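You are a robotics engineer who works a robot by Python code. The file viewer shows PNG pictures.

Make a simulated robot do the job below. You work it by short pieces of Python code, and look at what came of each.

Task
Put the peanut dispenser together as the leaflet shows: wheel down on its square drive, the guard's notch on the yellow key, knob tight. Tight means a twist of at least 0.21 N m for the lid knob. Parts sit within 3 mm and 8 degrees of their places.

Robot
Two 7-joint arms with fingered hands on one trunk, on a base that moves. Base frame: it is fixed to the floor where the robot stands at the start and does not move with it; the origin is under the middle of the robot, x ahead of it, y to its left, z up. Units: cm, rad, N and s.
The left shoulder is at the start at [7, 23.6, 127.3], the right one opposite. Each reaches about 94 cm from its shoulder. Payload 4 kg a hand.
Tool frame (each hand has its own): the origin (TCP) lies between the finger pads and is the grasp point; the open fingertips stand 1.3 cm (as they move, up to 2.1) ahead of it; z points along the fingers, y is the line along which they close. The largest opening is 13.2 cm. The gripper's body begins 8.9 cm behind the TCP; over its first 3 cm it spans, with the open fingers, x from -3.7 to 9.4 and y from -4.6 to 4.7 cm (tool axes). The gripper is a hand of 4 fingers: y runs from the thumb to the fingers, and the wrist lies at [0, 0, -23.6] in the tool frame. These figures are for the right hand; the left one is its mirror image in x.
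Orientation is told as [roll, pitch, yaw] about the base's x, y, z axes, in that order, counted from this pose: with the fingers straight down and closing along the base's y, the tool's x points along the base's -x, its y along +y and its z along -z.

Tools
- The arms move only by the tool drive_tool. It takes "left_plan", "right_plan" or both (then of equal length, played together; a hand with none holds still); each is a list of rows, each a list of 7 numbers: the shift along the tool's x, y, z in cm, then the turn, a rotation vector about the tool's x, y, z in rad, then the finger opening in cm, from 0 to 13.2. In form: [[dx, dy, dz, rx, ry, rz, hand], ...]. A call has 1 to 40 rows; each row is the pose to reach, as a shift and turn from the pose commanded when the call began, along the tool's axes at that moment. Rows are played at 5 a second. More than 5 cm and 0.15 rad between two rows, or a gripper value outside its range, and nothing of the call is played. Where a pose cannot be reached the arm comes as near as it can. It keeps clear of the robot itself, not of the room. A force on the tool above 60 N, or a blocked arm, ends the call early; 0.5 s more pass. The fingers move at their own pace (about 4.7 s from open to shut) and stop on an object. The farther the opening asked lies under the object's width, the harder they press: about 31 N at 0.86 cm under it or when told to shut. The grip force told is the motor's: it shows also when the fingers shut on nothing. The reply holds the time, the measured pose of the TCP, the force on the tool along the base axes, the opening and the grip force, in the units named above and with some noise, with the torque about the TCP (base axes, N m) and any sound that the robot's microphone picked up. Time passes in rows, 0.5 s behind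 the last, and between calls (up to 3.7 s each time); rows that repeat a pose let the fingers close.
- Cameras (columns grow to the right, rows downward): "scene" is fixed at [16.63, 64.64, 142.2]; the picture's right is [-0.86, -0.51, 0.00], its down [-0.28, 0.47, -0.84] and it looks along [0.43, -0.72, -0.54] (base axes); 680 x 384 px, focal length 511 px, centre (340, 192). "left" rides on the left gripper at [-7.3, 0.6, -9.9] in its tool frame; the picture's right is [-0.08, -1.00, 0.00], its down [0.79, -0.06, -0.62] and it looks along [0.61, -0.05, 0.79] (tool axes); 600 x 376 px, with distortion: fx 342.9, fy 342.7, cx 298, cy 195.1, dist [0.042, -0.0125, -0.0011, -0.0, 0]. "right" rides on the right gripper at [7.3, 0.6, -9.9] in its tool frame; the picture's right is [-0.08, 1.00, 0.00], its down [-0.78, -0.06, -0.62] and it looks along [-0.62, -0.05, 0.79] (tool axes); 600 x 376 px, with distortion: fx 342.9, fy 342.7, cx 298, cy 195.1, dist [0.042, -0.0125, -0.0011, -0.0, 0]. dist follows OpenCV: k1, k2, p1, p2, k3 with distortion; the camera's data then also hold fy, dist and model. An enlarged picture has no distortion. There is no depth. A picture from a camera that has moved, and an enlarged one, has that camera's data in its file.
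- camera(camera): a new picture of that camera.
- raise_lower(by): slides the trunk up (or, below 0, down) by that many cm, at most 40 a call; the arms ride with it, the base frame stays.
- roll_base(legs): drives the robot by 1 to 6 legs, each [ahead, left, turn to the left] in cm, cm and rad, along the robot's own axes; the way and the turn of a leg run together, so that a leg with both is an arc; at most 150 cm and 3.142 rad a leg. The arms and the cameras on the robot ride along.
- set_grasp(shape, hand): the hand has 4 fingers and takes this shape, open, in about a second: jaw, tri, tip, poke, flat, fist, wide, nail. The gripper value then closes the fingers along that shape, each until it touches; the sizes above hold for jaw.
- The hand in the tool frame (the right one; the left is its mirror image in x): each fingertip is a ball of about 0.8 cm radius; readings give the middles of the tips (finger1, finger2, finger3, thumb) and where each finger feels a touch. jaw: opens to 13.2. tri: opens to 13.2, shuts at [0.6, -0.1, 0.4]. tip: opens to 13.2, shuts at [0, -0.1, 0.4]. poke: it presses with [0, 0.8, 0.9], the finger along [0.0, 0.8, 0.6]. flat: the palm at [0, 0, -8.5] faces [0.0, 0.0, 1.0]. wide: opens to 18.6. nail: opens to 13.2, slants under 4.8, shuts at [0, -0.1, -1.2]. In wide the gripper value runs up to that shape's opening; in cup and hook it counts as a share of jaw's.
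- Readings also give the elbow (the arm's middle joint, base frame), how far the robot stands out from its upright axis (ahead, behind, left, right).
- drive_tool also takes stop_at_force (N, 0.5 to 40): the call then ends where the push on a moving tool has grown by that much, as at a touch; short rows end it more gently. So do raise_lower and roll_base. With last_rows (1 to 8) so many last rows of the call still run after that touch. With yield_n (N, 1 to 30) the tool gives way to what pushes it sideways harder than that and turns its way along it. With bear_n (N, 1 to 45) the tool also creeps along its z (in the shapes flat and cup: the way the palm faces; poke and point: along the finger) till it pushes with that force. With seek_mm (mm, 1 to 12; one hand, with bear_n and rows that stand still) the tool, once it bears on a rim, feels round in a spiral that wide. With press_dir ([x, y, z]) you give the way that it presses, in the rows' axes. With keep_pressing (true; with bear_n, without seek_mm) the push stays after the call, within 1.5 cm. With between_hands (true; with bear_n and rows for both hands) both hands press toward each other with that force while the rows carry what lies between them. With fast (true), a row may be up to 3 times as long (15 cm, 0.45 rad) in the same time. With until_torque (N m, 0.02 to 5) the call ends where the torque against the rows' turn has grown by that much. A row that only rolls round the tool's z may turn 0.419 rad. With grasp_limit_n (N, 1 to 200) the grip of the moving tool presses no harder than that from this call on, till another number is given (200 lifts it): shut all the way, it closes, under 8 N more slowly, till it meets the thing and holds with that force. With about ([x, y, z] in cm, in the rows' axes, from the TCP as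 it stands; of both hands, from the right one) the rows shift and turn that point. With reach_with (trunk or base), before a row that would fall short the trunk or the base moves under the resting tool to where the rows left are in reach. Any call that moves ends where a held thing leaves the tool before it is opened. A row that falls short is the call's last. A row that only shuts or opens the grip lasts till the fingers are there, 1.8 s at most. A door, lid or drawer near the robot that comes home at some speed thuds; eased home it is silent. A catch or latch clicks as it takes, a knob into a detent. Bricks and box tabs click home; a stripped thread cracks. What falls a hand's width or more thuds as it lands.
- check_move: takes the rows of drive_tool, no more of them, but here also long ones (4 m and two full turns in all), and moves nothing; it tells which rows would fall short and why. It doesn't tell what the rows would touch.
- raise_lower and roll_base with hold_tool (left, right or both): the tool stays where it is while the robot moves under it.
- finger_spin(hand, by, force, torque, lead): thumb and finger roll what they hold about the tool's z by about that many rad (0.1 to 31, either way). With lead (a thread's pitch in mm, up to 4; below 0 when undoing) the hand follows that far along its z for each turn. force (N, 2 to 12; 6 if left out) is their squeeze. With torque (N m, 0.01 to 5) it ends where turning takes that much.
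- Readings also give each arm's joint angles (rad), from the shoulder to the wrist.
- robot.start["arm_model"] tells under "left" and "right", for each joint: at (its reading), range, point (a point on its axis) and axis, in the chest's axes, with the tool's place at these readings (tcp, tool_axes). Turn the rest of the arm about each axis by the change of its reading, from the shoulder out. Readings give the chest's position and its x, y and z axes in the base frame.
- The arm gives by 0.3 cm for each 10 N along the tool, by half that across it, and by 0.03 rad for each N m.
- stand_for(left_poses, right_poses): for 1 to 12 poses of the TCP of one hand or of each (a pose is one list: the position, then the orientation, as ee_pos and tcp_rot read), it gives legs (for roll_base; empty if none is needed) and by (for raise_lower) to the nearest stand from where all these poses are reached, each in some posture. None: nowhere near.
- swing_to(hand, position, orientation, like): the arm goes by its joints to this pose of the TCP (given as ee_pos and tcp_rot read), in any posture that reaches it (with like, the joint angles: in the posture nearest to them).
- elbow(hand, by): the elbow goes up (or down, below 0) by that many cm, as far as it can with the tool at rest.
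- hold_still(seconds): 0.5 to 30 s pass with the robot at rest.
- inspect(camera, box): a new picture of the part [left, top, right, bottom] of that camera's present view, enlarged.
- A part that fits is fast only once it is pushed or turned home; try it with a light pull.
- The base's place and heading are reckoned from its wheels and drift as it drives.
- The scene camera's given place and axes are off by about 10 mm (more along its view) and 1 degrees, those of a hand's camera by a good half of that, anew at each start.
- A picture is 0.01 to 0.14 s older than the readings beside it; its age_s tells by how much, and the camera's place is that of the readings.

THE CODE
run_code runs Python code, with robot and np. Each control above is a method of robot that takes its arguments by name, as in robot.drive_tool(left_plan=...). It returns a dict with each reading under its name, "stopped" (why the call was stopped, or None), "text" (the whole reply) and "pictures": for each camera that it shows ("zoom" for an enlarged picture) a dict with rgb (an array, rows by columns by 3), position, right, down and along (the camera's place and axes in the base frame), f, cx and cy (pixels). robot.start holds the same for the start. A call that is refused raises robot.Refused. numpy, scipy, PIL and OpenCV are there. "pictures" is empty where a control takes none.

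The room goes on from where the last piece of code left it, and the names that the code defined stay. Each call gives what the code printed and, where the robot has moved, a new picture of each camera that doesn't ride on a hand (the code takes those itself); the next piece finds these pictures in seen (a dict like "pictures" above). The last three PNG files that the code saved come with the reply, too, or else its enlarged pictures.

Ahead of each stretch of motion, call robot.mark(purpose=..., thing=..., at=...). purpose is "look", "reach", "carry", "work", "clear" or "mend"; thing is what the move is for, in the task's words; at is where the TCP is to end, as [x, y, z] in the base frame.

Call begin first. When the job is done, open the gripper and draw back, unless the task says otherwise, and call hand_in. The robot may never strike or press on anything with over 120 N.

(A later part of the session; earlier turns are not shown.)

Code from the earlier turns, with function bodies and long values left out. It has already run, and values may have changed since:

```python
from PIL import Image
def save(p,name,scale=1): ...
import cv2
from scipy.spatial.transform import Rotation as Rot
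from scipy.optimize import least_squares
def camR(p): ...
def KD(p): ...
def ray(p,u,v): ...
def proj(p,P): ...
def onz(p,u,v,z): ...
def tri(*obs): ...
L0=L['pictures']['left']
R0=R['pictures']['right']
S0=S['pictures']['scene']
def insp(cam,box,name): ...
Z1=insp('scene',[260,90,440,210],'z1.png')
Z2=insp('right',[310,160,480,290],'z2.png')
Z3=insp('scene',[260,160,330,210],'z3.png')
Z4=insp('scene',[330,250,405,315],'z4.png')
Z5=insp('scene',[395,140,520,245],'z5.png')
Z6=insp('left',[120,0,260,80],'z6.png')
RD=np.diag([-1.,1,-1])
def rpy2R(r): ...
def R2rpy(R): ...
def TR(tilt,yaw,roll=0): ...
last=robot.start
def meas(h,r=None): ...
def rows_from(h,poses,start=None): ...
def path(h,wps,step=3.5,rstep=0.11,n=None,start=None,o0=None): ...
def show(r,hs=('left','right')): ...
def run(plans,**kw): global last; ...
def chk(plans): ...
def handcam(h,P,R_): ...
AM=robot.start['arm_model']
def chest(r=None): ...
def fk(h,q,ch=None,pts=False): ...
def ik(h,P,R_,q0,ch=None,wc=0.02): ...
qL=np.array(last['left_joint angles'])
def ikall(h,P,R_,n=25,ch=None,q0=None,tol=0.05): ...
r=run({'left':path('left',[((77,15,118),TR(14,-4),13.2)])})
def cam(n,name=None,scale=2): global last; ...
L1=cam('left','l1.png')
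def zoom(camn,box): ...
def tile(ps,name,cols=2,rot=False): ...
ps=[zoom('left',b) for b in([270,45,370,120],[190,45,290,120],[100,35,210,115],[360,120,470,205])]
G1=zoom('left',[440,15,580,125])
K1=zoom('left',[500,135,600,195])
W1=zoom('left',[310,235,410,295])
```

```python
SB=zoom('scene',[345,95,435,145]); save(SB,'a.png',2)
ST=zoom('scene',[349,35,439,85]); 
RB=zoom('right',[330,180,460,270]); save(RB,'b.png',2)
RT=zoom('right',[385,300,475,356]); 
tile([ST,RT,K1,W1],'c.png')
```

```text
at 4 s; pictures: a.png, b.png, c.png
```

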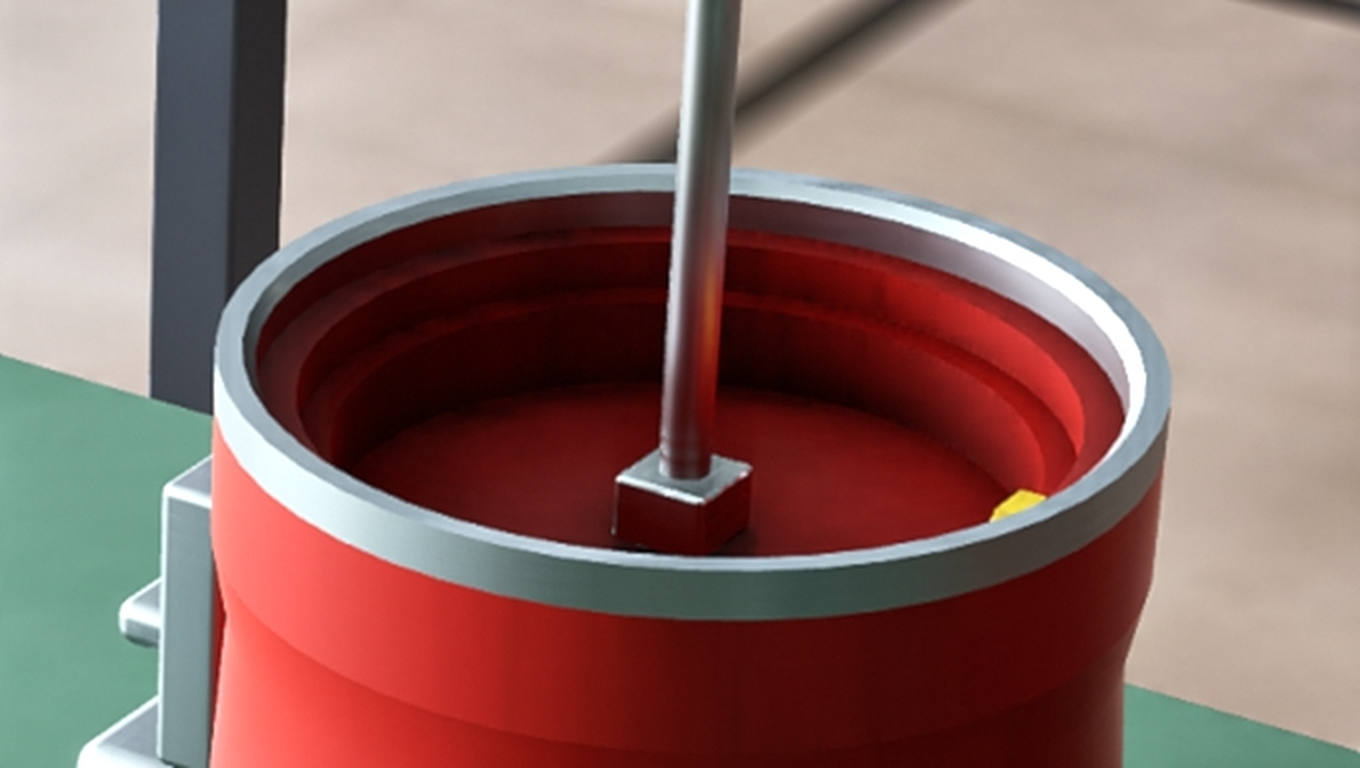

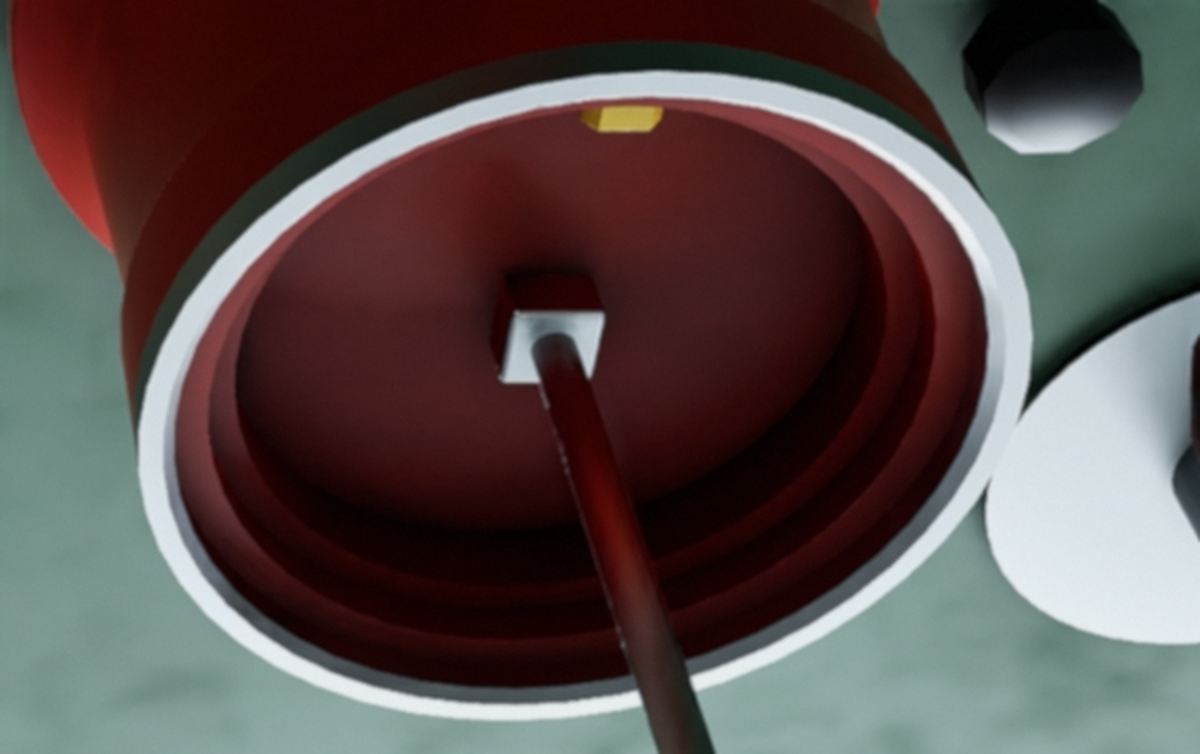

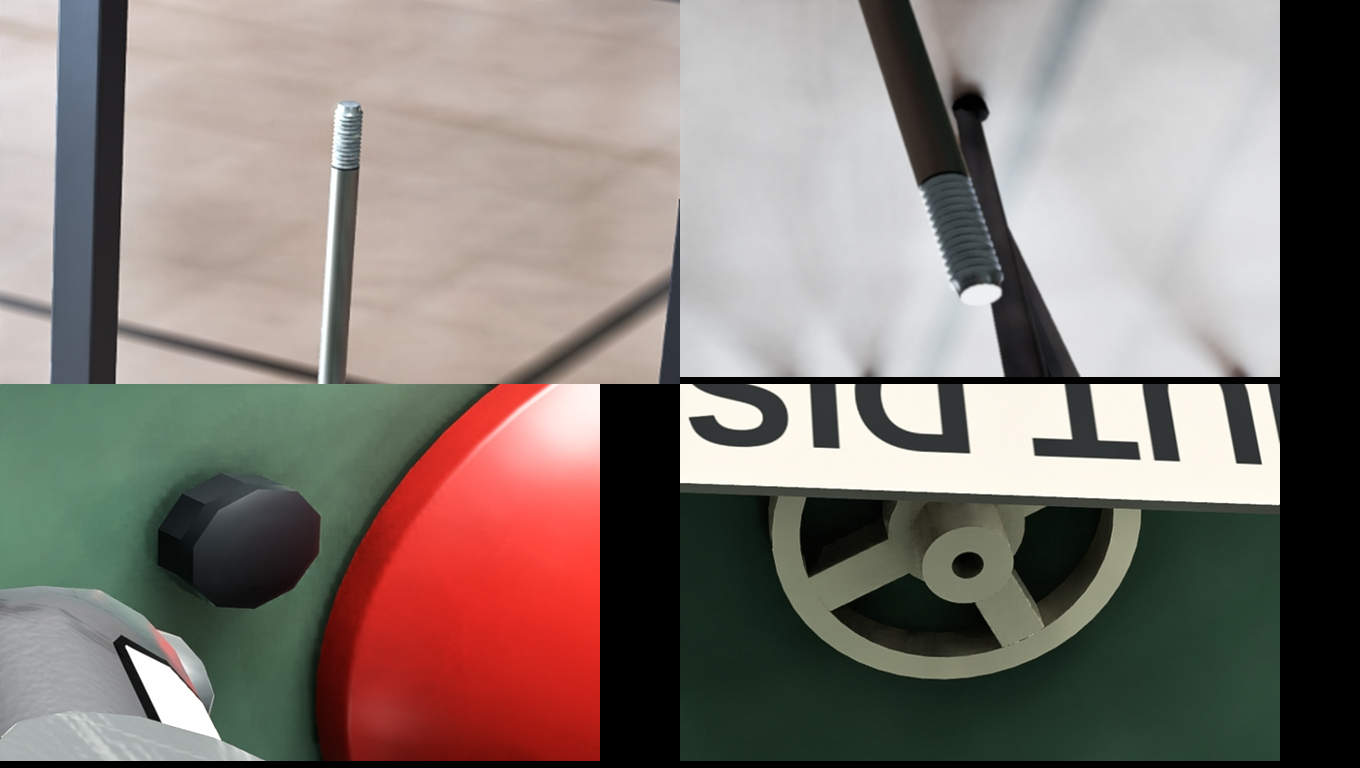

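```python
RL=zoom('right',[285,0,425,95]); RC=zoom('right',[240,255,330,311]); SK=zoom('scene',[325,165,385,199]); SL=zoom('scene',[450,155,555,205])
tile([SK,SL,RL,RC],'a.png')
RG=zoom('right',[420,0,600,140]); save(RG,'b.png',2)
save(Z5,'c.png',2)
```

```text
at 4 s; pictures: a.png, b.png, c.png
```

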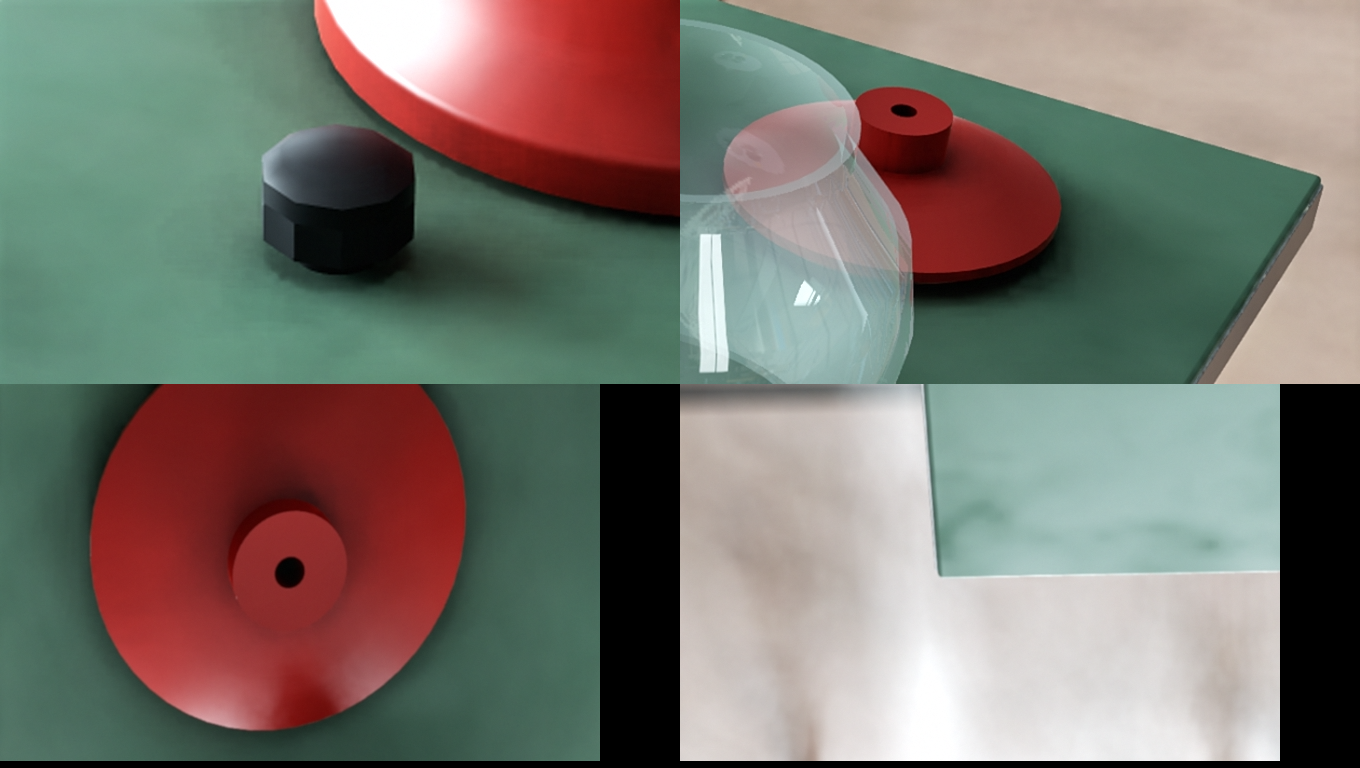

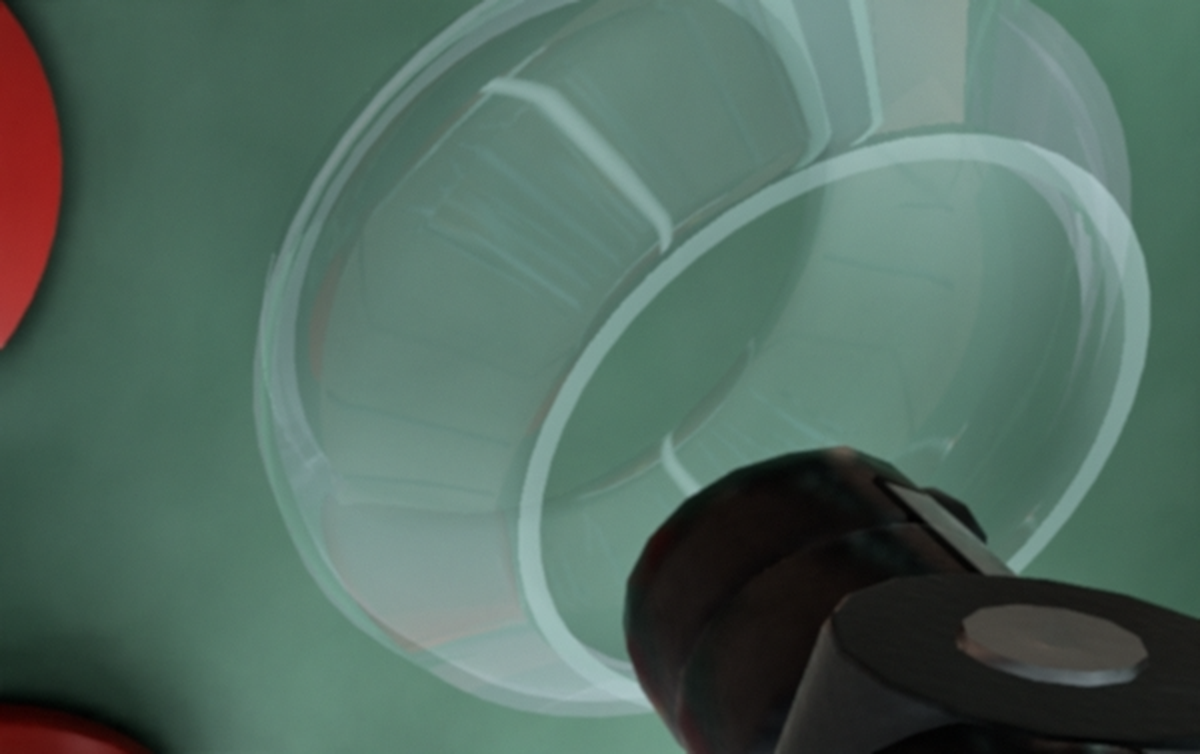

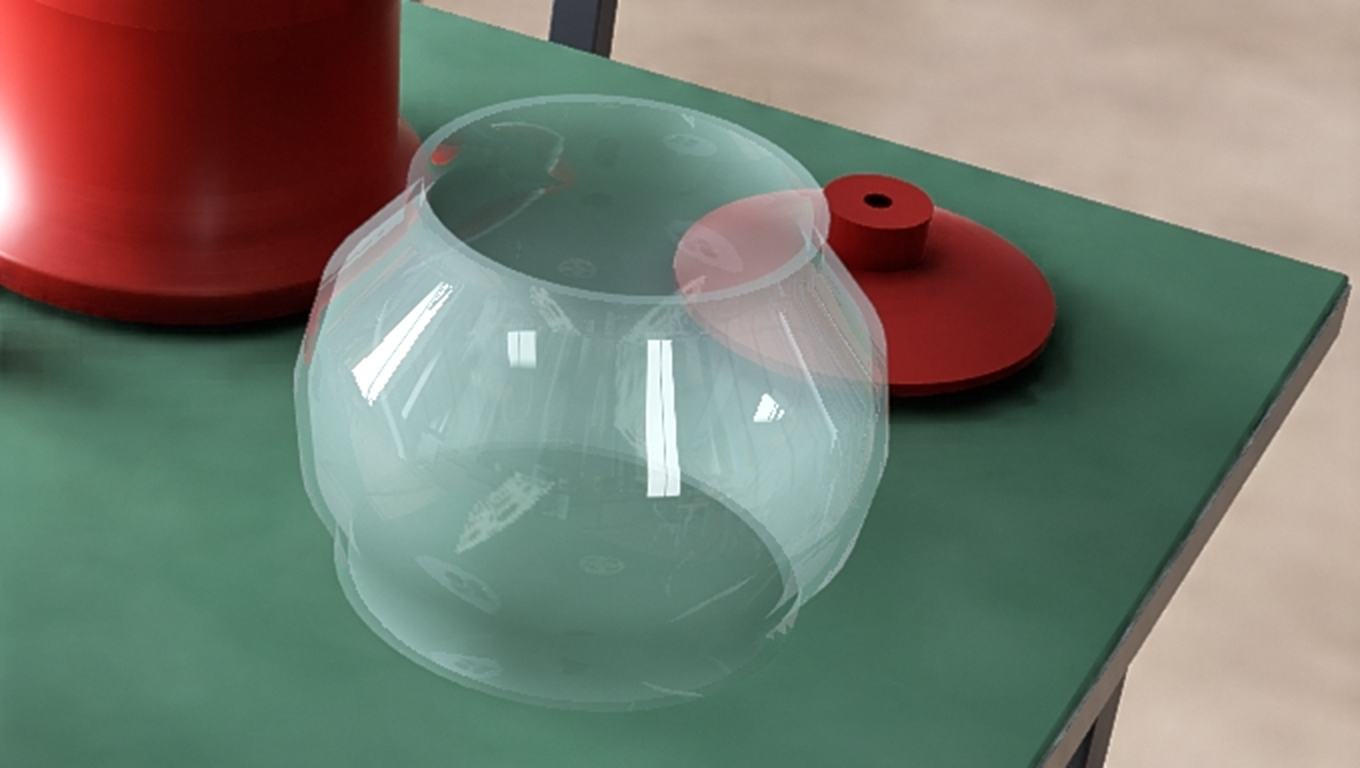

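```python
for p in (R0,RB,RT,RL,L1,G1,K1,W1): print(p['position'],p['along'],p['right'])
PAR={};PRI={};OBS=[]
def par(n,v,s=None):
    v=np.atleast_1d(np.array(v,float))
    if n not in PAR: PAR[n]=v.copy()
    PRI[n]=(v.copy(),np.ones_like(v)*(50 if s is None else np.array(s)))
par('m_scene',np.zeros(6),[.7,.7,1.2,.012,.012,.012]);par('m_left',np.zeros(6),[.35,.35,.6,.007,.007,.007]);par('m_right',np.zeros(6),[.35,.35,.6,.007,.007,.007])
def tag(pid,camn,*ps):
    for p in ps: p['cam']=camn;p['pid']=pid
    if camn!='scene': par('p_'+pid,np.zeros(6),[.06,.06,.06,.002,.002,.002])
def cpose(p,V=None):
    V=V or PAR
    if '_R' not in p: p['_R']=camR(p)
    m=V['m_'+p['cam']]+(V['p_'+p['pid']] if 'p_'+str(p.get('pid')) in V else 0)
    return np.array(p['position'])+p['_R'].T@m[:3],Rot.from_rotvec(m[3:]).as_matrix()@p['_R']
def fix(p):
    q=dict(p);o,R_=cpose(p);q['position']=o;q['right'],q['down'],q['along']=R_;q.pop('_R',None);return q
def norm_uv(p,uv):
    K,D=KD(p);x=cv2.undistortPoints(np.array(uv,float).reshape(-1,1,2),K,D)[:,0];return np.c_[x,np.ones(len(x))]
def ob_pt(p,uv,fn,s=1.0):
    x=norm_uv(p,uv)[0]
    def f(V):
        o,R_=cpose(p,V);X=R_@(np.array(fn(V),float)-o);return (X[:2]/X[2]-x[:2])*p['f']/s
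    OBS.append(f)
def circ_res(o,R_,x,c,r,f,n=np.array([0,0,1.])):
    def g(x):
        d=x@R_;P=o+d*(((c-o)@n)/(d@n))[:,None];return np.linalg.norm(P-c,axis=1)-r
    g0=g(x);e=1/f;gx=g(x+[e,0,0])-g0;gy=g(x+[0,e,0])-g0
    return g0/np.hypot(gx,gy)
def ob_c(p,uvs,fn,s=1.0):
    x=norm_uv(p,uvs)
    def f(V):
        o,R_=cpose(p,V);a=fn(V);return circ_res(o,R_,x,np.array(a[:3],float),a[3],p['f'])/s
    OBS.append(f)
def solve(verbose=None):
    ks=list(PAR);sz=np.cumsum([0]+[len(PAR[k]) for k in ks])
    un=lambda x:{k:x[sz[i]:sz[i+1]] for i,k in enumerate(ks)}
    def F(x):
        V=un(x);return np.concatenate([f(V) for f in OBS]+[(V[k]-PRI[k][0])/PRI[k][1] for k in ks])
    s=least_squares(F,np.concatenate([PAR[k] for k in ks]),x_scale='jac',max_nfev=30)
    sd=un(np.sqrt(np.diag(np.linalg.pinv(s.jac.T@s.jac))))
    PAR.update({k:v.copy() for k,v in un(s.x).items()})
    print('rms per obs',[round(float(np.sqrt(np.mean(f(PAR)**2))),1) for f in OBS])
    for k in ks:
        if verbose is None or any(k.startswith(v) for v in verbose): print(k,PAR[k].round(3),'+-',sd[k].round(3))
tag('S','scene',S0,Z1,Z3,Z4,Z5,SB,ST,SK,SL);tag('L0','left',L0,Z6);tag('L1','left',L1,G1,K1,W1);tag('R0','right',R0,Z2);tag('R1','right',RB,RT,RL,RC,RG)
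par('zt',78);par('B',[62.6,-35.7]);par('zrod',108);par('sq',[89.9,1.4,0]);par('rim',[92.5,7.3]);par('W',[47,3.6,81.4]);par('Wr',[79.4,5.4,1.3,.45]);par('G',[78,-16.5,81]);par('Gr',[78.3,5.9,1.9,1.45]);par('Kn',[65,-24,80.5]);par('Ld',[40.5,-40.5,82.5]);par('Lr',[79,5.7,1.6]);par('Gl',[42.7,-22.5,91,5.5,6.3]);par('c1',[27,-52]);par('c2',[89,-55])
h2=lambda a:(np.array(a,float)+.5)/2-.5
rodtop=lambda V:[*V['B'],V['zrod'][0]]
ob_pt(ST,(348.5,104),rodtop);ob_pt(RT,(300.5,294),rodtop)
def sqc(k): return lambda V:[V['B'][0]+V['sq'][1]/2**.5*np.cos(V['sq'][2]+np.pi/4+k*np.pi/2),V['B'][1]+V['sq'][1]/2**.5*np.sin(V['sq'][2]+np.pi/4+k*np.pi/2),V['sq'][0]]
for k,uv in ((0,(614,481)),(1,(705,503)),(2,(753,467))): ob_pt(SB,h2(uv),sqc(k))
for k,uv in ((1,(605,311)),(2,(514,311)),(3,(499,382))): ob_pt(RB,h2(uv),sqc(k))
rimf=lambda V:[*V['B'],*V['rim']]
ob_c(SB,h2([(214,355),(280,250),(400,196),(600,163),(800,173),(1000,224),(1130,310),(1171,390),(1100,495),(900,558),(700,571),(500,548),(300,467)]),rimf,1.5)
ob_c(RB,h2([(137,450),(200,303),(400,130),(660,70),(900,133),(1031,355),(930,565),(750,678),(520,720),(300,677),(180,577)]),rimf,1.5)
for p,uv in((Z4,(339,132.5)),(Z6,(279.5,71)),(W1,(287.5,181))): ob_pt(p,uv,lambda V:V['W'])
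wr=lambda V:[*V['W'][:2],*V['Wr'][:2]]
ob_c(Z4,[(156,180),(200,96),(335,59),(470,98),(519,185),(470,273),(338,311),(210,272)],wr,1.5)
ob_c(Z6,[(68,10),(100,120),(200,238),(335,281),(470,218),(524,70)],wr,1.5)
ob_c(W1,[(93,150),(150,258),(265,295),(400,245),(460,140)],wr,1.5)
ob_c(Z4,[(294,132),(384,134),(339,163),(339,103)],lambda V:[*V['W'],V['Wr'][2]])
ob_c(Z6,[(260,69),(299,73),(281,92),(278,50)],lambda V:[*V['W'],V['Wr'][3]])
ob_pt(Z3,(306,130),lambda V:V['G']);ob_pt(G1,h2((660,401)),lambda V:V['G'])
gr=lambda V:[*V['G'][:2],*V['Gr'][:2]]
ob_c(Z3,[(170,127),(320,93),(450,122),(510,193),(450,274),(300,307),(220,299)],gr,1.5)
ob_c(G1,h2([(660,72),(820,140),(889,310),(780,560),(530,682),(370,620),(305,460),(500,121)]),gr,1.5)
ob_c(Z3,[(245,131),(367,129),(306,162)],lambda V:[*V['G'],V['Gr'][2]]);ob_c(Z3,[(259,131),(353,129),(306,154),(306,106)],lambda V:[*V['G'],V['Gr'][3]])
ob_pt(K1,(256.5,164),lambda V:V['Kn'],2);ob_pt(RB,h2((1063,92)),lambda V:V['Kn'],2);ob_pt(SK,(338,167),lambda V:V['Kn'],2)
ob_pt(SL,(223.5,110.5),lambda V:V['Ld']);ob_pt(RL,(289.5,188),lambda V:V['Ld']);ob_pt(L0,h2((1160.5,221)),lambda V:V['Ld'],.5)
lr=lambda V:[*V['Ld'][:2],*V['Lr'][:2]]
ob_c(RL,[(90,165),(150,303),(255,346),(400,280),(466,125),(422,0),(160,0)],lr,1.5);ob_c(SL,[(44,168),(381,203),(250,272),(330,141)],lr,1.5)
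ob_c(SL,[(273,113),(223,87),(228,135)],lambda V:[*V['Ld'],V['Lr'][2]])
gt=lambda V:V['Gl'][:4]
ob_c(RG,h2([(518,520),(600,335),(780,181),(960,133),(1100,183),(1150,310),(1100,470),(570,665)]),gt,1.5)
ob_c(Z5,h2([(409,178),(590,94),(750,131),(830,215),(650,304),(500,274)]),gt,1.5)
ob_c(L0,h2([(791,235),(850,128),(965,84),(1059,175),(1000,280),(885,325)]),gt,1)
ob_c(Z5,h2([(335,565),(400,655),(500,700),(600,712),(700,697)]),lambda V:[*V['Gl'][:2],V['zt'][0],V['Gl'][4]],1.5)
ob_pt(SL,(642,178),lambda V:[*V['c1'],V['zt'][0]],3);ob_pt(L0,(581.5,184.5),lambda V:[*V['c1'],V['zt'][0]],1)
ob_pt(Z1,(292,81),lambda V:[*V['c2'],V['zt'][0]],2);ob_pt(RC,(259,192),lambda V:[*V['c2'],V['zt'][0]],3)
solve()
```

```text
[ 28.58 -46.44 126.67] [ 0.614 -0.046 -0.788] [0.077 0.997 0.002]
[ 28.57 -46.45 126.66] [ 0.613 -0.045 -0.789] [0.077 0.997 0.003]
[ 28.57 -46.45 126.66] [ 0.613 -0.045 -0.789] [0.077 0.997 0.003]
[ 28.57 -46.45 126.66] [ 0.613 -0.045 -0.789] [0.077 0.997 0.003]
[ 81.36  15.27 129.54] [-0.403 -0.022 -0.915] [ 0.009 -1.     0.021]
[ 81.36  15.27 129.54] [-0.403 -0.022 -0.915] [ 0.009 -1.     0.021]
[ 81.36  15.27 129.54] [-0.403 -0.022 -0.915] [ 0.009 -1.     0.021]
[ 81.36  15.27 129.54] [-0.403 -0.022 -0.915] [ 0.009 -1.     0.021]
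rms per obs [0.5, 0.2, 0.5, 1.0, 0.3, 0.7, 0.9, 1.0, 0.7, 1.4, 0.1, 0.1, 0.7, 1.1, 1.4, 0.8, 0.3, 0.2, 0.1, 0.2, 1.0, 0.7, 0.0, 0.3, 0.2, 0.1, 0.1, 0.4, 0.6, 0.2, 0.9, 0.4, 0.1, 0.4, 0.3, 0.4, 0.4, 0.2, 0.1, 0.2, 0.1]
m_scene [ 0.125 -0.105  1.291  0.005  0.004  0.009] +- [0.397 0.342 0.428 0.002 0.003 0.002]
m_left [-0.048  0.182 -0.592 -0.     0.001 -0.005] +- [0.265 0.282 0.286 0.003 0.003 0.003]
m_right [ 0.097 -0.249  0.834 -0.007 -0.009  0.001] +- [0.276 0.282 0.301 0.003 0.003 0.003]
p_L0 [-0.002  0.02   0.002  0.001 -0.    -0.001] +- [0.058 0.058 0.058 0.002 0.002 0.002]
p_L1 [ 0.    -0.015 -0.008 -0.001  0.     0.   ] +- [0.059 0.058 0.058 0.002 0.002 0.002]
p_R0 [ 0.  0. -0. -0. -0. -0.] +- [0.06  0.06  0.06  0.002 0.002 0.002]
p_R1 [ 0.003 -0.007  0.008 -0.001 -0.001  0.   ] +- [0.06  0.06  0.06  0.002 0.002 0.002]
zt [78.179] +- [0.385]
B [ 62.668 -35.314] +- [0.286 0.27 ]
zrod [107.562] +- [0.313]
sq [89.294  1.584 -0.041] +- [0.349 0.023 0.017]
rim [91.271  7.286] +- [0.345 0.032]
W [47.151  3.88  81.309] +- [0.281 0.27  0.361]
Wr [79.511  5.407  1.317  0.449] +- [0.368 0.024 0.018 0.011]
G [ 77.593 -15.668  80.819] +- [0.306 0.28  0.365]
Gr [78.488  5.977  1.802  1.383] +- [0.371 0.027 0.021 0.019]
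Kn [ 64.962 -23.051  80.245] +- [0.29  0.269 0.373]
Ld [ 40.566 -40.221  82.401] +- [0.286 0.266 0.368]
Lr [79.388  5.901  1.703] +- [0.378 0.03  0.034]
Gl [ 43.405 -22.177  90.771   5.585   6.524] +- [0.275 0.25  0.342 0.031 0.099]
c1 [ 27.607 -50.927] +- [0.327 0.342]
c2 [ 89.36 -54.27] +- [0.381 0.355]
at 4 s; pictures: none, as the robot has not moved
```

```python
def polar(p,uv,z,c):
    P=onz(fix(p),*uv,z);d=P[:2]-np.array(c[:2]);return round(float(np.hypot(*d)),2),round(float(np.degrees(np.arctan2(d[1],d[0]))),1)
W=PAR['W'];G=PAR['G'];B=PAR['B']
print('spokes',[polar(Z4,uv,PAR['Wr'][0],W) for uv in[(185,161.5),(185,193),(317,287.5),(367,288),(491,197),(488,165),(355,77),(310,77)]])
print('spokes',[polar(Z6,uv,PAR['Wr'][0],W) for uv in[(133,118),(171,171),(385,241),(429,215)]])
print('notch',[polar(G1,h2(uv),PAR['Gr'][0],G) for uv in[(398,207),(417,227),(371,293),(347,283),(402,264)]])
for z in (89.8,90.1,90.4,90.7): print(z,'key',[polar(RB,h2(uv),z,B) for uv in[(597,131),(651,131),(603,108),(662,108)]],[polar(SB,h2(uv),z,B) for uv in[(1021,489),(997,508),(1046,495)]])
print('sq bottom',[(z,polar(SB,h2((749,525)),z,B),polar(SB,h2((612,537)),z,B)) for z in(88.2,88.3,88.4,88.5)])
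def fitcirc(obs,c,x0):
    def F(x):
        return np.concatenate([circ_res(*cpose(p),norm_uv(p,uv),np.array([c[0],c[1],x[0]]),x[1],p['f']) for p,uv in obs])
    s=least_squares(F,x0);return s.x,np.abs(s.fun).max().round(1)
print('floor',fitcirc([(SB,h2([(400,433),(600,384),(800,397),(950,455)])),(RB,h2([(236,385),(300,483),(490,530),(700,480),(862,250)]))],B,[88.4,5.6]))
print('ledge1 inner',fitcirc([(SB,h2([(330,440),(420,350),(600,304),(800,314),(960,375),(1045,470)])),(RB,h2([(885,300),(820,460),(520,586),(330,525)]))],B,[89.4,5.6]))
print('ledge2 inner',fitcirc([(SB,h2([(299,400),(400,290),(620,241),(850,265),(1020,345),(1085,440)])),(RB,h2([(935,330),(210,430),(330,590),(520,638),(800,545)]))],B,[90.4,6.1]))
print('ledge2 outer',fitcirc([(SB,h2([(400,268),(620,226),(850,247),(1020,310),(1122,420)]))],B,[90.4,6.6]))
print('rim inner',[polar(SB,h2(uv),PAR['rim'][0],B) for uv in[(243,355),(1146,385),(700,558)]])
Ld=PAR['Ld'];Kn=PAR['Kn']
print('lid hub bottom',[(z,polar(SL,(226,172),z,Ld)) for z in(80.6,80.8,81)])
print('knob',[polar(SK,uv,Kn[2],Kn) for uv in[(262,158),(265,183),(295,203),(342,209),(388,200),(414,177),(411,152),(381,132),(335,125),(290,135)]])
print('knob body bottom',[(z,polar(SK,(295,260),z,Kn),polar(SK,(342,274),z,Kn)) for z in(78.2,78.4,78.6,78.8,79)])
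def overlay(p,circs,name=None,scale=2,pts=()):
    im=cv2.resize(np.ascontiguousarray(p['rgb']).astype(np.uint8),None,fx=scale,fy=scale,interpolation=cv2.INTER_CUBIC);q=fix(p)
    a=np.linspace(0,2*np.pi,90)
    for c in circs:
        for u in proj(q,np.c_[c[0]+c[3]*np.cos(a),c[1]+c[3]*np.sin(a),c[2]+0*a]): 
            if np.abs(u).max()<5000: cv2.circle(im,tuple(np.round((u+.5)*scale-.5).astype(int).tolist()),1,(0,255,255),-1)
    for P in pts:
        u=proj(q,P)[0];cv2.drawMarker(im,tuple(np.round((u+.5)*scale-.5).astype(int).tolist()),(255,0,255),cv2.MARKER_CROSS,12,1)
    if name: Image.fromarray(im).save(name)
    return im
g=PAR['Gl']
overlay(Z5,[(*g[:2],z,r_) for z,r_ in((78.2,6.5),(79.4,6.5),(81.5,7.4),(84,7.9),(86.5,7.5),(89.8,5.6),(90.77,5.58))],'a.png');
```

```text
spokes [(4.57, 22.5), (4.57, 39.5), (4.59, 111.4), (4.59, 129.3), (4.59, -159.0), (4.58, -141.7), (4.59, -68.5), (4.56, -50.9)]
spokes [(4.6, 111.9), (4.58, 129.5), (4.61, -157.8), (4.59, -140.3)]
notch [(6.01, 54.0), (5.42, 54.3), (5.43, 69.4), (6.0, 69.5), (5.18, 61.6)]
89.8 key [(5.06, 178.7), (5.09, 169.0), (5.52, 178.3), (5.55, 168.6)] [(5.23, -165.8), (5.05, -174.5), (5.63, -166.7)]
90.1 key [(5.3, 179.8), (5.3, 170.6), (5.75, 179.3), (5.77, 170.1)] [(5.35, -172.5), (5.26, 179.0), (5.75, -172.9)]
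90.4 key [(5.54, -179.2), (5.53, 172.0), (5.99, -179.7), (5.98, 171.4)] [(5.54, -178.8), (5.54, 173.1), (5.94, -178.8)]
90.7 key [(5.78, -178.3), (5.75, 173.3), (6.22, -178.9), (6.2, 172.7)] [(5.79, 175.4), (5.87, 167.8), (6.19, 175.8)]
sq bottom [(88.2, (1.22, -126.7), (1.04, 29.9)), (88.3, (1.14, -135.8), (1.07, 40.8)), (88.4, (1.08, -146.0), (1.15, 50.7)), (88.5, (1.07, -156.9), (1.25, 59.1))]
floor (array([88.257,  5.492]), np.float64(3.6))
ledge1 inner (array([89.649,  5.448]), np.float64(5.8))
ledge2 inner (array([90.42,  6.  ]), np.float64(2.8))
ledge2 outer (array([90.445,  6.629]), np.float64(1.5))
rim inner [(6.86, 31.1), (6.92, -156.7), (6.89, 117.4)]
lid hub bottom [(80.6, (1.22, 124.2)), (80.8, (1.55, 119.5)), (81, (1.88, 116.4))]
knob [(1.56, 19.3), (1.62, 54.2), (1.65, 88.2), (1.6, 122.4), (1.59, 158.6), (1.57, -163.2), (1.6, -127.9), (1.62, -92.9), (1.61, -58.1), (1.54, -20.9)]
knob body bottom [(78.2, (0.9, 51.2), (0.83, 128.0)), (78.4, (1.05, 67.2), (1.14, 125.5)), (78.6, (1.27, 78.3), (1.45, 124.1)), (78.8, (1.52, 86.1), (1.76, 123.2)), (79, (1.78, 91.6), (2.07, 122.5))]
at 4 s; pictures: a.png
```

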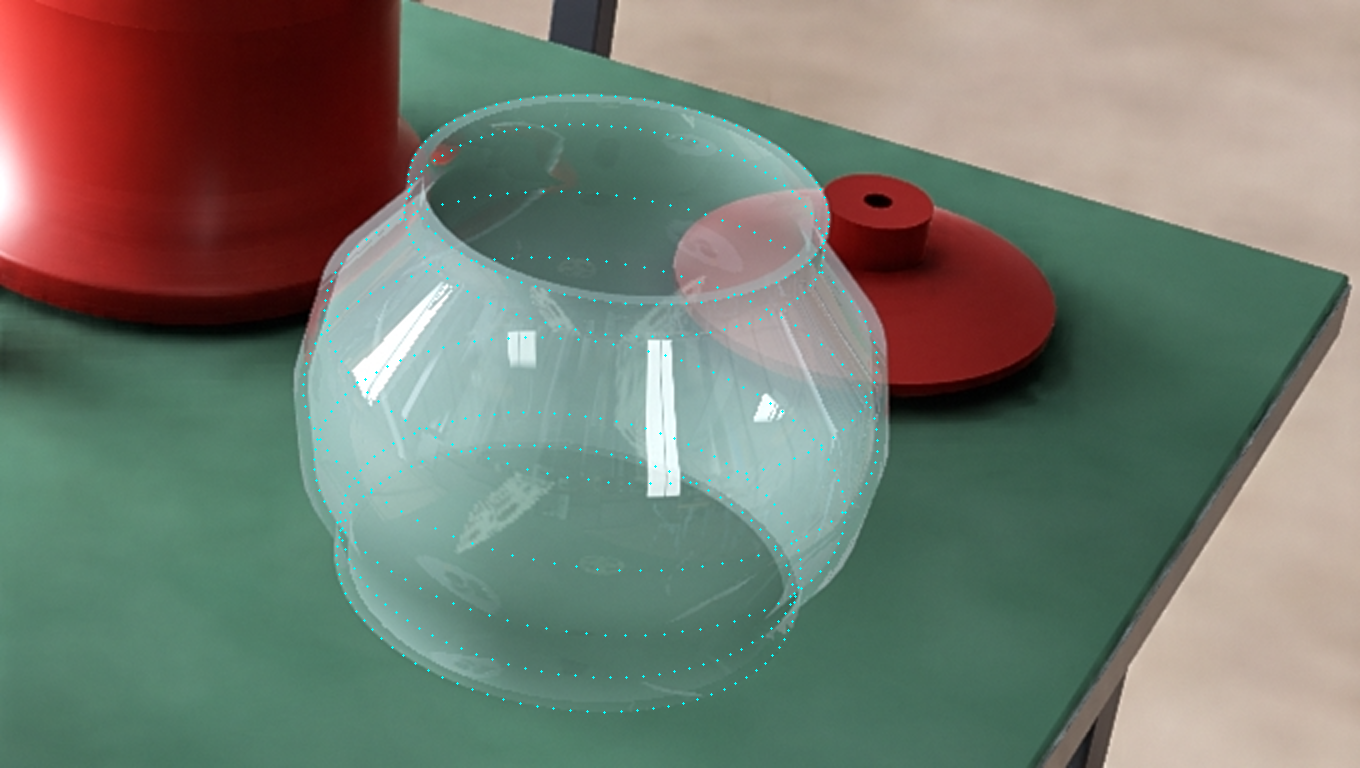

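```python
Rz=lambda d:Rot.from_euler('z',d,degrees=True).as_matrix()
Ry=lambda d:Rot.from_euler('y',d,degrees=True).as_matrix()
def CU(t,psi): return Rz(psi)@Ry(-t)@Rz(180)@RD
print('board corners',onz(fix(L1),433,60.5,78.3),onz(fix(L1),123,40,78.3))
o,d=ray(fix(S0),306,112); 
o1,d1=ray(fix(L1),433,60.5);_,d2=ray(fix(L1),478,179);n=np.cross(d1,d2);print('top right',o+d*((o1-o)@n)/(d@n), 'plate',onz(fix(S0),327,239,78.3))
qR=np.array(last['right_joint angles'])
def rep(h,P,R_,n=14,dz=0):
    cp,cR=chest();ch=(cp+[0,0,dz],cR)
    for q in ikall(h,P,R_,n,ch,tol=0.25)[:3]: print('    ',q,fk(h,q,ch,pts=True)[2][3].round())
for nm,P,R_ in (('wheel pick',(47,3.9,80.8),CU(51,40)),('wheel top',(62.5,-35.3,112),CU(51,6.5)),('wheel seat',(62.5,-35.3,91),CU(51,6.5)),
                ('guard pick',(77.4,-15.7,80.3),CU(51,-10)),('guard top',(62.7,-35.3,112),CU(51,45)),('guard seat',(62.7,-35.3,91.7),CU(51,105)),('guard seat down',(62.7,-35.3,91.7),TR(30,110))):
    print(nm);rep('right',P,R_)
print('lowered');rep('right',(62.7,-35.3,91.7),CU(51,105),dz=-12)
```

```text
board corners [79.231 -4.815 78.3  ] [81.607 37.721 78.3  ]
top right [ 64.388  -3.814 104.503] plate [60.152 -3.523 78.3  ]
wheel pick
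     [-0.129  0.256 -0.597  1.986 -0.203 -0.823  1.784] [  5. -31.  93.]
     [ 1.472  0.276 -2.555  1.98   0.388 -0.904 -2.99 ] [ 41. -31. 121.]
wheel top
     [-0.386  2.131  0.209  2.121 -0.421 -0.273 -2.442] [ 17. -53. 144.]
     [ 0.557 -0.048  0.327  2.116  0.54  -1.855  0.649] [ 28. -23.  99.]
     [ 1.866  1.362 -1.729  2.095 -0.899 -0.377 -2.638] [ 17. -57. 130.]
wheel seat
     [ 0.131  0.18   0.451  1.872 -1.038 -0.961  2.208] [ 14. -31.  94.]
     [-1.053  2.331  0.111  1.933  0.254 -0.537 -2.591] [ 30. -48. 137.]
     [ 1.59   1.248 -2.175  1.936 -0.121 -0.521 -2.96 ] [ 21. -56. 126.]
guard pick
     [ 0.504  0.094 -0.563  1.147  0.352 -0.818  1.991] [ 26. -25.  98.]
     [ 1.297  0.33  -1.997  1.139 -0.417 -0.757 -2.356] [ 39. -32. 117.]
guard top
     [ 0.927  1.241 -0.565  1.673 -1.163  0.219  2.747] [ 19. -56. 122.]
     [-0.837  1.817  0.82   1.748 -0.618  0.425  2.994] [ 16. -57. 133.]
     [-0.469  2.36  -0.185  1.767  0.355  0.472 -2.809] [ 21. -48. 148.]
guard seat
     [ 1.414  0.571 -2.425  0.403 -0.06   1.68   2.372] [ 37. -40. 120.]
     [ 1.194  0.35   0.687  0.169  0.356 -1.982 -1.047] [ 38. -37. 118.]
guard seat down
     [ 1.633  0.47  -2.473  0.603 -1.073  1.246 -1.644] [ 39. -37. 127.]
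     [ 1.297  0.481 -2.524  0.113  1.267  1.721  0.426] [ 37. -38. 116.]
     [ 1.204  0.405  0.881  0.075 -1.257 -1.957 -2.723] [ 37. -39. 118.]
lowered
     [ 1.772  0.705 -2.566  0.754  0.134  1.64   2.662] [ 35. -45. 118.]
     [ 1.475  0.674 -2.177  0.426  0.878  1.896 -2.872] [ 35. -43. 111.]
at 4 s; pictures: none, as the robot has not moved
```

```python
def chkseq(h,seq):
    ps=[(np.array(p,float),R_,6.) for p,R_ in seq]
    try: r=robot.check_move(**{h+'_plan':rows_from(h,ps)}); print(r['text'].split('\n')[0][:420])
    except robot.Refused as e: print('refused',e)
Bx,By=B
wheelU=lambda a:[((42,-2,95),CU(45,a)),((47,3.9,80.8),CU(51,a)),((48,0,100),CU(51,a)),((55,-20,112),CU(51,a-20)),((Bx,By,112),CU(51,a-33.5)),((Bx,By,100),CU(51,a-33.5)),((Bx,By,91),CU(51,a-33.5))]
guardU=lambda a:[((55,-35,100),CU(51,0)),((58,-22,102),CU(51,a/2)),((72,-15,90),CU(51,a)),((77.4,-15.7,80.3),CU(51,a)),((75,-22,95),CU(51,a+15)),((70,-28,110),CU(51,a+50)),((Bx,By,111),CU(51,a+90)),((Bx,By,100),CU(51,a+115)),((Bx,By,91.7),CU(51,a+115))]
print('up, turning +');chkseq('right',[((38,-35,112),CU(10,-110)),((40,-20,108),CU(25,-35))]+wheelU(40)+guardU(-25))
print('up, turning -');chkseq('right',[((38,-35,112),CU(10,135)),((40,-20,108),CU(25,90))]+wheelU(40)+guardU(-25))
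wheelD=lambda a:[((40,-15,105),TR(20,a/2)),((47,3.9,80.8),TR(33,a)),((48,0,100),TR(33,a)),((55,-20,112),TR(33,a-20)),((Bx,By,112),TR(33,a-33.5)),((Bx,By,100),TR(33,a-33.5)),((Bx,By,91),TR(33,a-33.5))]
guardD=lambda a:[((55,-35,100),TR(33,0)),((58,-22,102),TR(33,a/2)),((72,-17,90),TR(33,a)),((77.4,-15.7,80.3),TR(33,a)),((75,-22,95),TR(33,a+15)),((70,-28,110),TR(33,a+50)),((Bx,By,111),TR(33,a+90)),((Bx,By,100),TR(33,a+115)),((Bx,By,91.7),TR(33,a+115))]
print('down');chkseq('right',wheelD(40)+guardD(25))
def swivel(h,P,R_,q0,zs,ch=None):
    for z in zs:
        def f(q):
            p,r,J=fk(h,q,ch,pts=True); return np.r_[p-P,30*Rot.from_matrix(r@R_.T).as_rotvec(),0.3*(J[3][2]-z)]
        s=least_squares(f,q0);q0=s.x;print('   ',z,s.x,fk(h,s.x,ch,pts=True)[2][3].round(),np.abs(s.fun).max().round(2))
print('wheel pick');swivel('right',np.array((47,3.9,80.8)),CU(51,40),np.array([-0.129,0.256,-0.597,1.986,-0.203,-0.823,1.784]),range(94,125,5))
print('wheel top');swivel('right',np.array((Bx,By,112)),CU(51,6.5),np.array([0.557,-0.048,0.327,2.116,0.54,-1.855,0.649]),range(100,145,7))
print('wheel seat');swivel('right',np.array((Bx,By,91)),CU(51,6.5),np.array([0.1,0.4,-0.2,1.9,-.3,-0.9,2.]),range(95,140,7))
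print('guard pick');swivel('right',np.array((77.4,-15.7,80.3)),CU(51,-25),np.array([0.504,0.094,-0.563,1.147,0.352,-0.818,1.991]),range(100,128,4))
print('guard seat');swivel('right',np.array((Bx,By,91.7)),CU(51,90),np.array([1.414,0.571,-2.425,0.603,-0.06,1.68,2.372]),range(110,130,4))
```

```text
up, turning +
right hand would fall short: row 2, 3, 4, 5, 6, 7, 8, 9, 10, 12, 13, 14, 15, 17, 18 (row 2: joint 2, 4, 5 at its end (1 is at the shoulder); short by 3.7 cm and 0.314 rad; another posture of the arm reaches the last pose; with reach_with the robot looks for a place from which the rows are in reach)
up, turning -
right hand would fall short: row 3, 4, 5, 6, 7, 8, 9, 10, 12, 13, 14, 15, 17, 18 (row 3: joint 7 at its end (1 is at the shoulder); short by 18.5 cm and 0.785 rad; another posture of the arm reaches the last pose; with reach_with the robot looks for a place from which the rows are in reach)
down
right hand would fall short: row 1, 2, 3, 10, 11, 12, 13, 14, 15, 16 (row 1: joint 4 at its end (1 is at the shoulder); short by 13.3 cm and 0.192 rad; another posture of the arm reaches the last pose; with reach_with the robot looks for a place from which the rows are in reach)
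wheel pick
    94 [-0.046  0.354 -0.711  1.987 -0.155 -0.813  1.9  ] [  8. -34.  94.] 0.0
    99 [ 0.331  0.595 -1.181  1.988  0.01  -0.799  2.273] [ 18. -40.  99.] 0.0
    104 [ 0.658  0.651 -1.565  1.987  0.118 -0.807  2.518] [ 25. -42. 104.] 0.0
    109 [ 0.948  0.617 -1.905  1.986  0.209 -0.824  2.733] [ 31. -41. 109.] 0.0
    114 [ 1.191  0.52  -2.196  1.983  0.289 -0.85   2.945] [ 36. -38. 114.] 0.0
    119 [ 1.389  0.368 -2.446  1.981  0.36  -0.884  3.17 ] [ 39. -34. 119.] 0.0
    124 [ 1.555  0.156 -2.673  1.978  0.422 -0.931  3.439] [ 42. -27. 124.] 0.0
wheel top
    100 [ 0.581 -0.126  0.412  2.117  0.35  -1.84   0.73 ] [ 28. -20. 100.] 0.0
    107 [ 0.841 -0.427  0.914  2.106 -0.622 -1.859  1.151] [ 33. -11. 107.] 0.0
    114 [ 1.109 -0.509  1.274  2.067 -1.146 -1.936  1.355] [ 36.  -9. 114.] 0.0
    121 [ 1.373 -0.515  1.602  2.024 -1.524 -2.042  1.461] [ 38.  -9. 121.] 0.0
    128 [ 1.624 -0.462  1.918  1.983 -1.828 -2.168  1.496] [ 39. -11. 128.] 0.0
    135 [ 1.858 -0.343  2.232  1.942 -2.106 -2.316  1.469] [ 40. -14. 135.] 0.0
    142 [ 2.082 -0.11   2.593  1.896 -2.43  -2.5    1.355] [ 39. -21. 142.] 0.0
wheel seat
    95 [ 0.098  0.305  0.347  1.873 -0.98  -0.897  2.316] [ 13. -35.  95.] 0.0
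    102 [ 0.058  0.744 -0.012  1.899 -0.739 -0.708  2.666] [ 12. -47. 102.] 0.0
    109 [ 0.156  1.019 -0.326  1.913 -0.555 -0.618  2.88 ] [ 13. -52. 109.] 0.0
    116 [ 0.486  1.224 -0.831  1.923 -0.38  -0.561  3.065] [ 15. -55. 116.] 0.0
    123 [ 1.271  1.288 -1.784  1.929 -0.2   -0.526  3.247] [ 19. -56. 123.] 0.0
    130 [ 1.889  1.124 -2.586  1.931  0.002 -0.513  3.446] [ 24. -54. 130.] 0.0
    137 [ 2.091  0.782 -3.053  1.927  0.272 -0.537  3.715] [ 30. -48. 137.] 0.0
guard pick
    100 [ 0.589 -0.098 -0.539  0.915  0.737 -0.779  1.861] [ 28. -18. 100.] 0.07
    104 [ 0.621 -0.512  0.355  0.928  0.693 -0.247  1.061] [ 27.  -7. 104.] 0.0
    108 [ 0.761 -0.673  0.862  0.976  0.513 -0.054  0.692] [ 28.  -4. 108.] 0.0
    112 [ 0.952 -0.751  1.337  1.012  0.31   0.05   0.378] [ 30.  -2. 112.] 0.0
    116 [ 1.174 -0.751  1.832  1.03   0.079  0.096  0.064] [ 32.  -2. 116.] 0.0
    120 [ 1.394 -0.649  2.389  1.022 -0.209  0.077 -0.32 ] [ 35.  -4. 120.] 0.0
    124 [ 1.53  -0.352  3.14   0.969 -0.596 -0.131 -0.928] [ 39. -11. 123.] 0.34
guard seat
    110 [ 1.066  0.312 -1.912 -0.398  0.632  1.99   3.133] [ 36. -31. 110.] 0.0
    114 [ 1.164  0.608 -2.11   0.201  1.149  1.675  3.63 ] [ 34. -41. 114.] 0.0
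    118 [ 1.315  0.695 -2.411  0.452  1.061  1.439  3.512] [ 34. -44. 118.] 0.0
    122 [ 1.468  0.743 -2.562  0.675  0.808  1.329  3.255] [ 33. -46. 122.] 0.0
    126 [ 1.593  0.801 -2.432  0.878 -0.027  1.295  2.556] [ 33. -47. 126.] 0.14
at 4 s; pictures: scene
```

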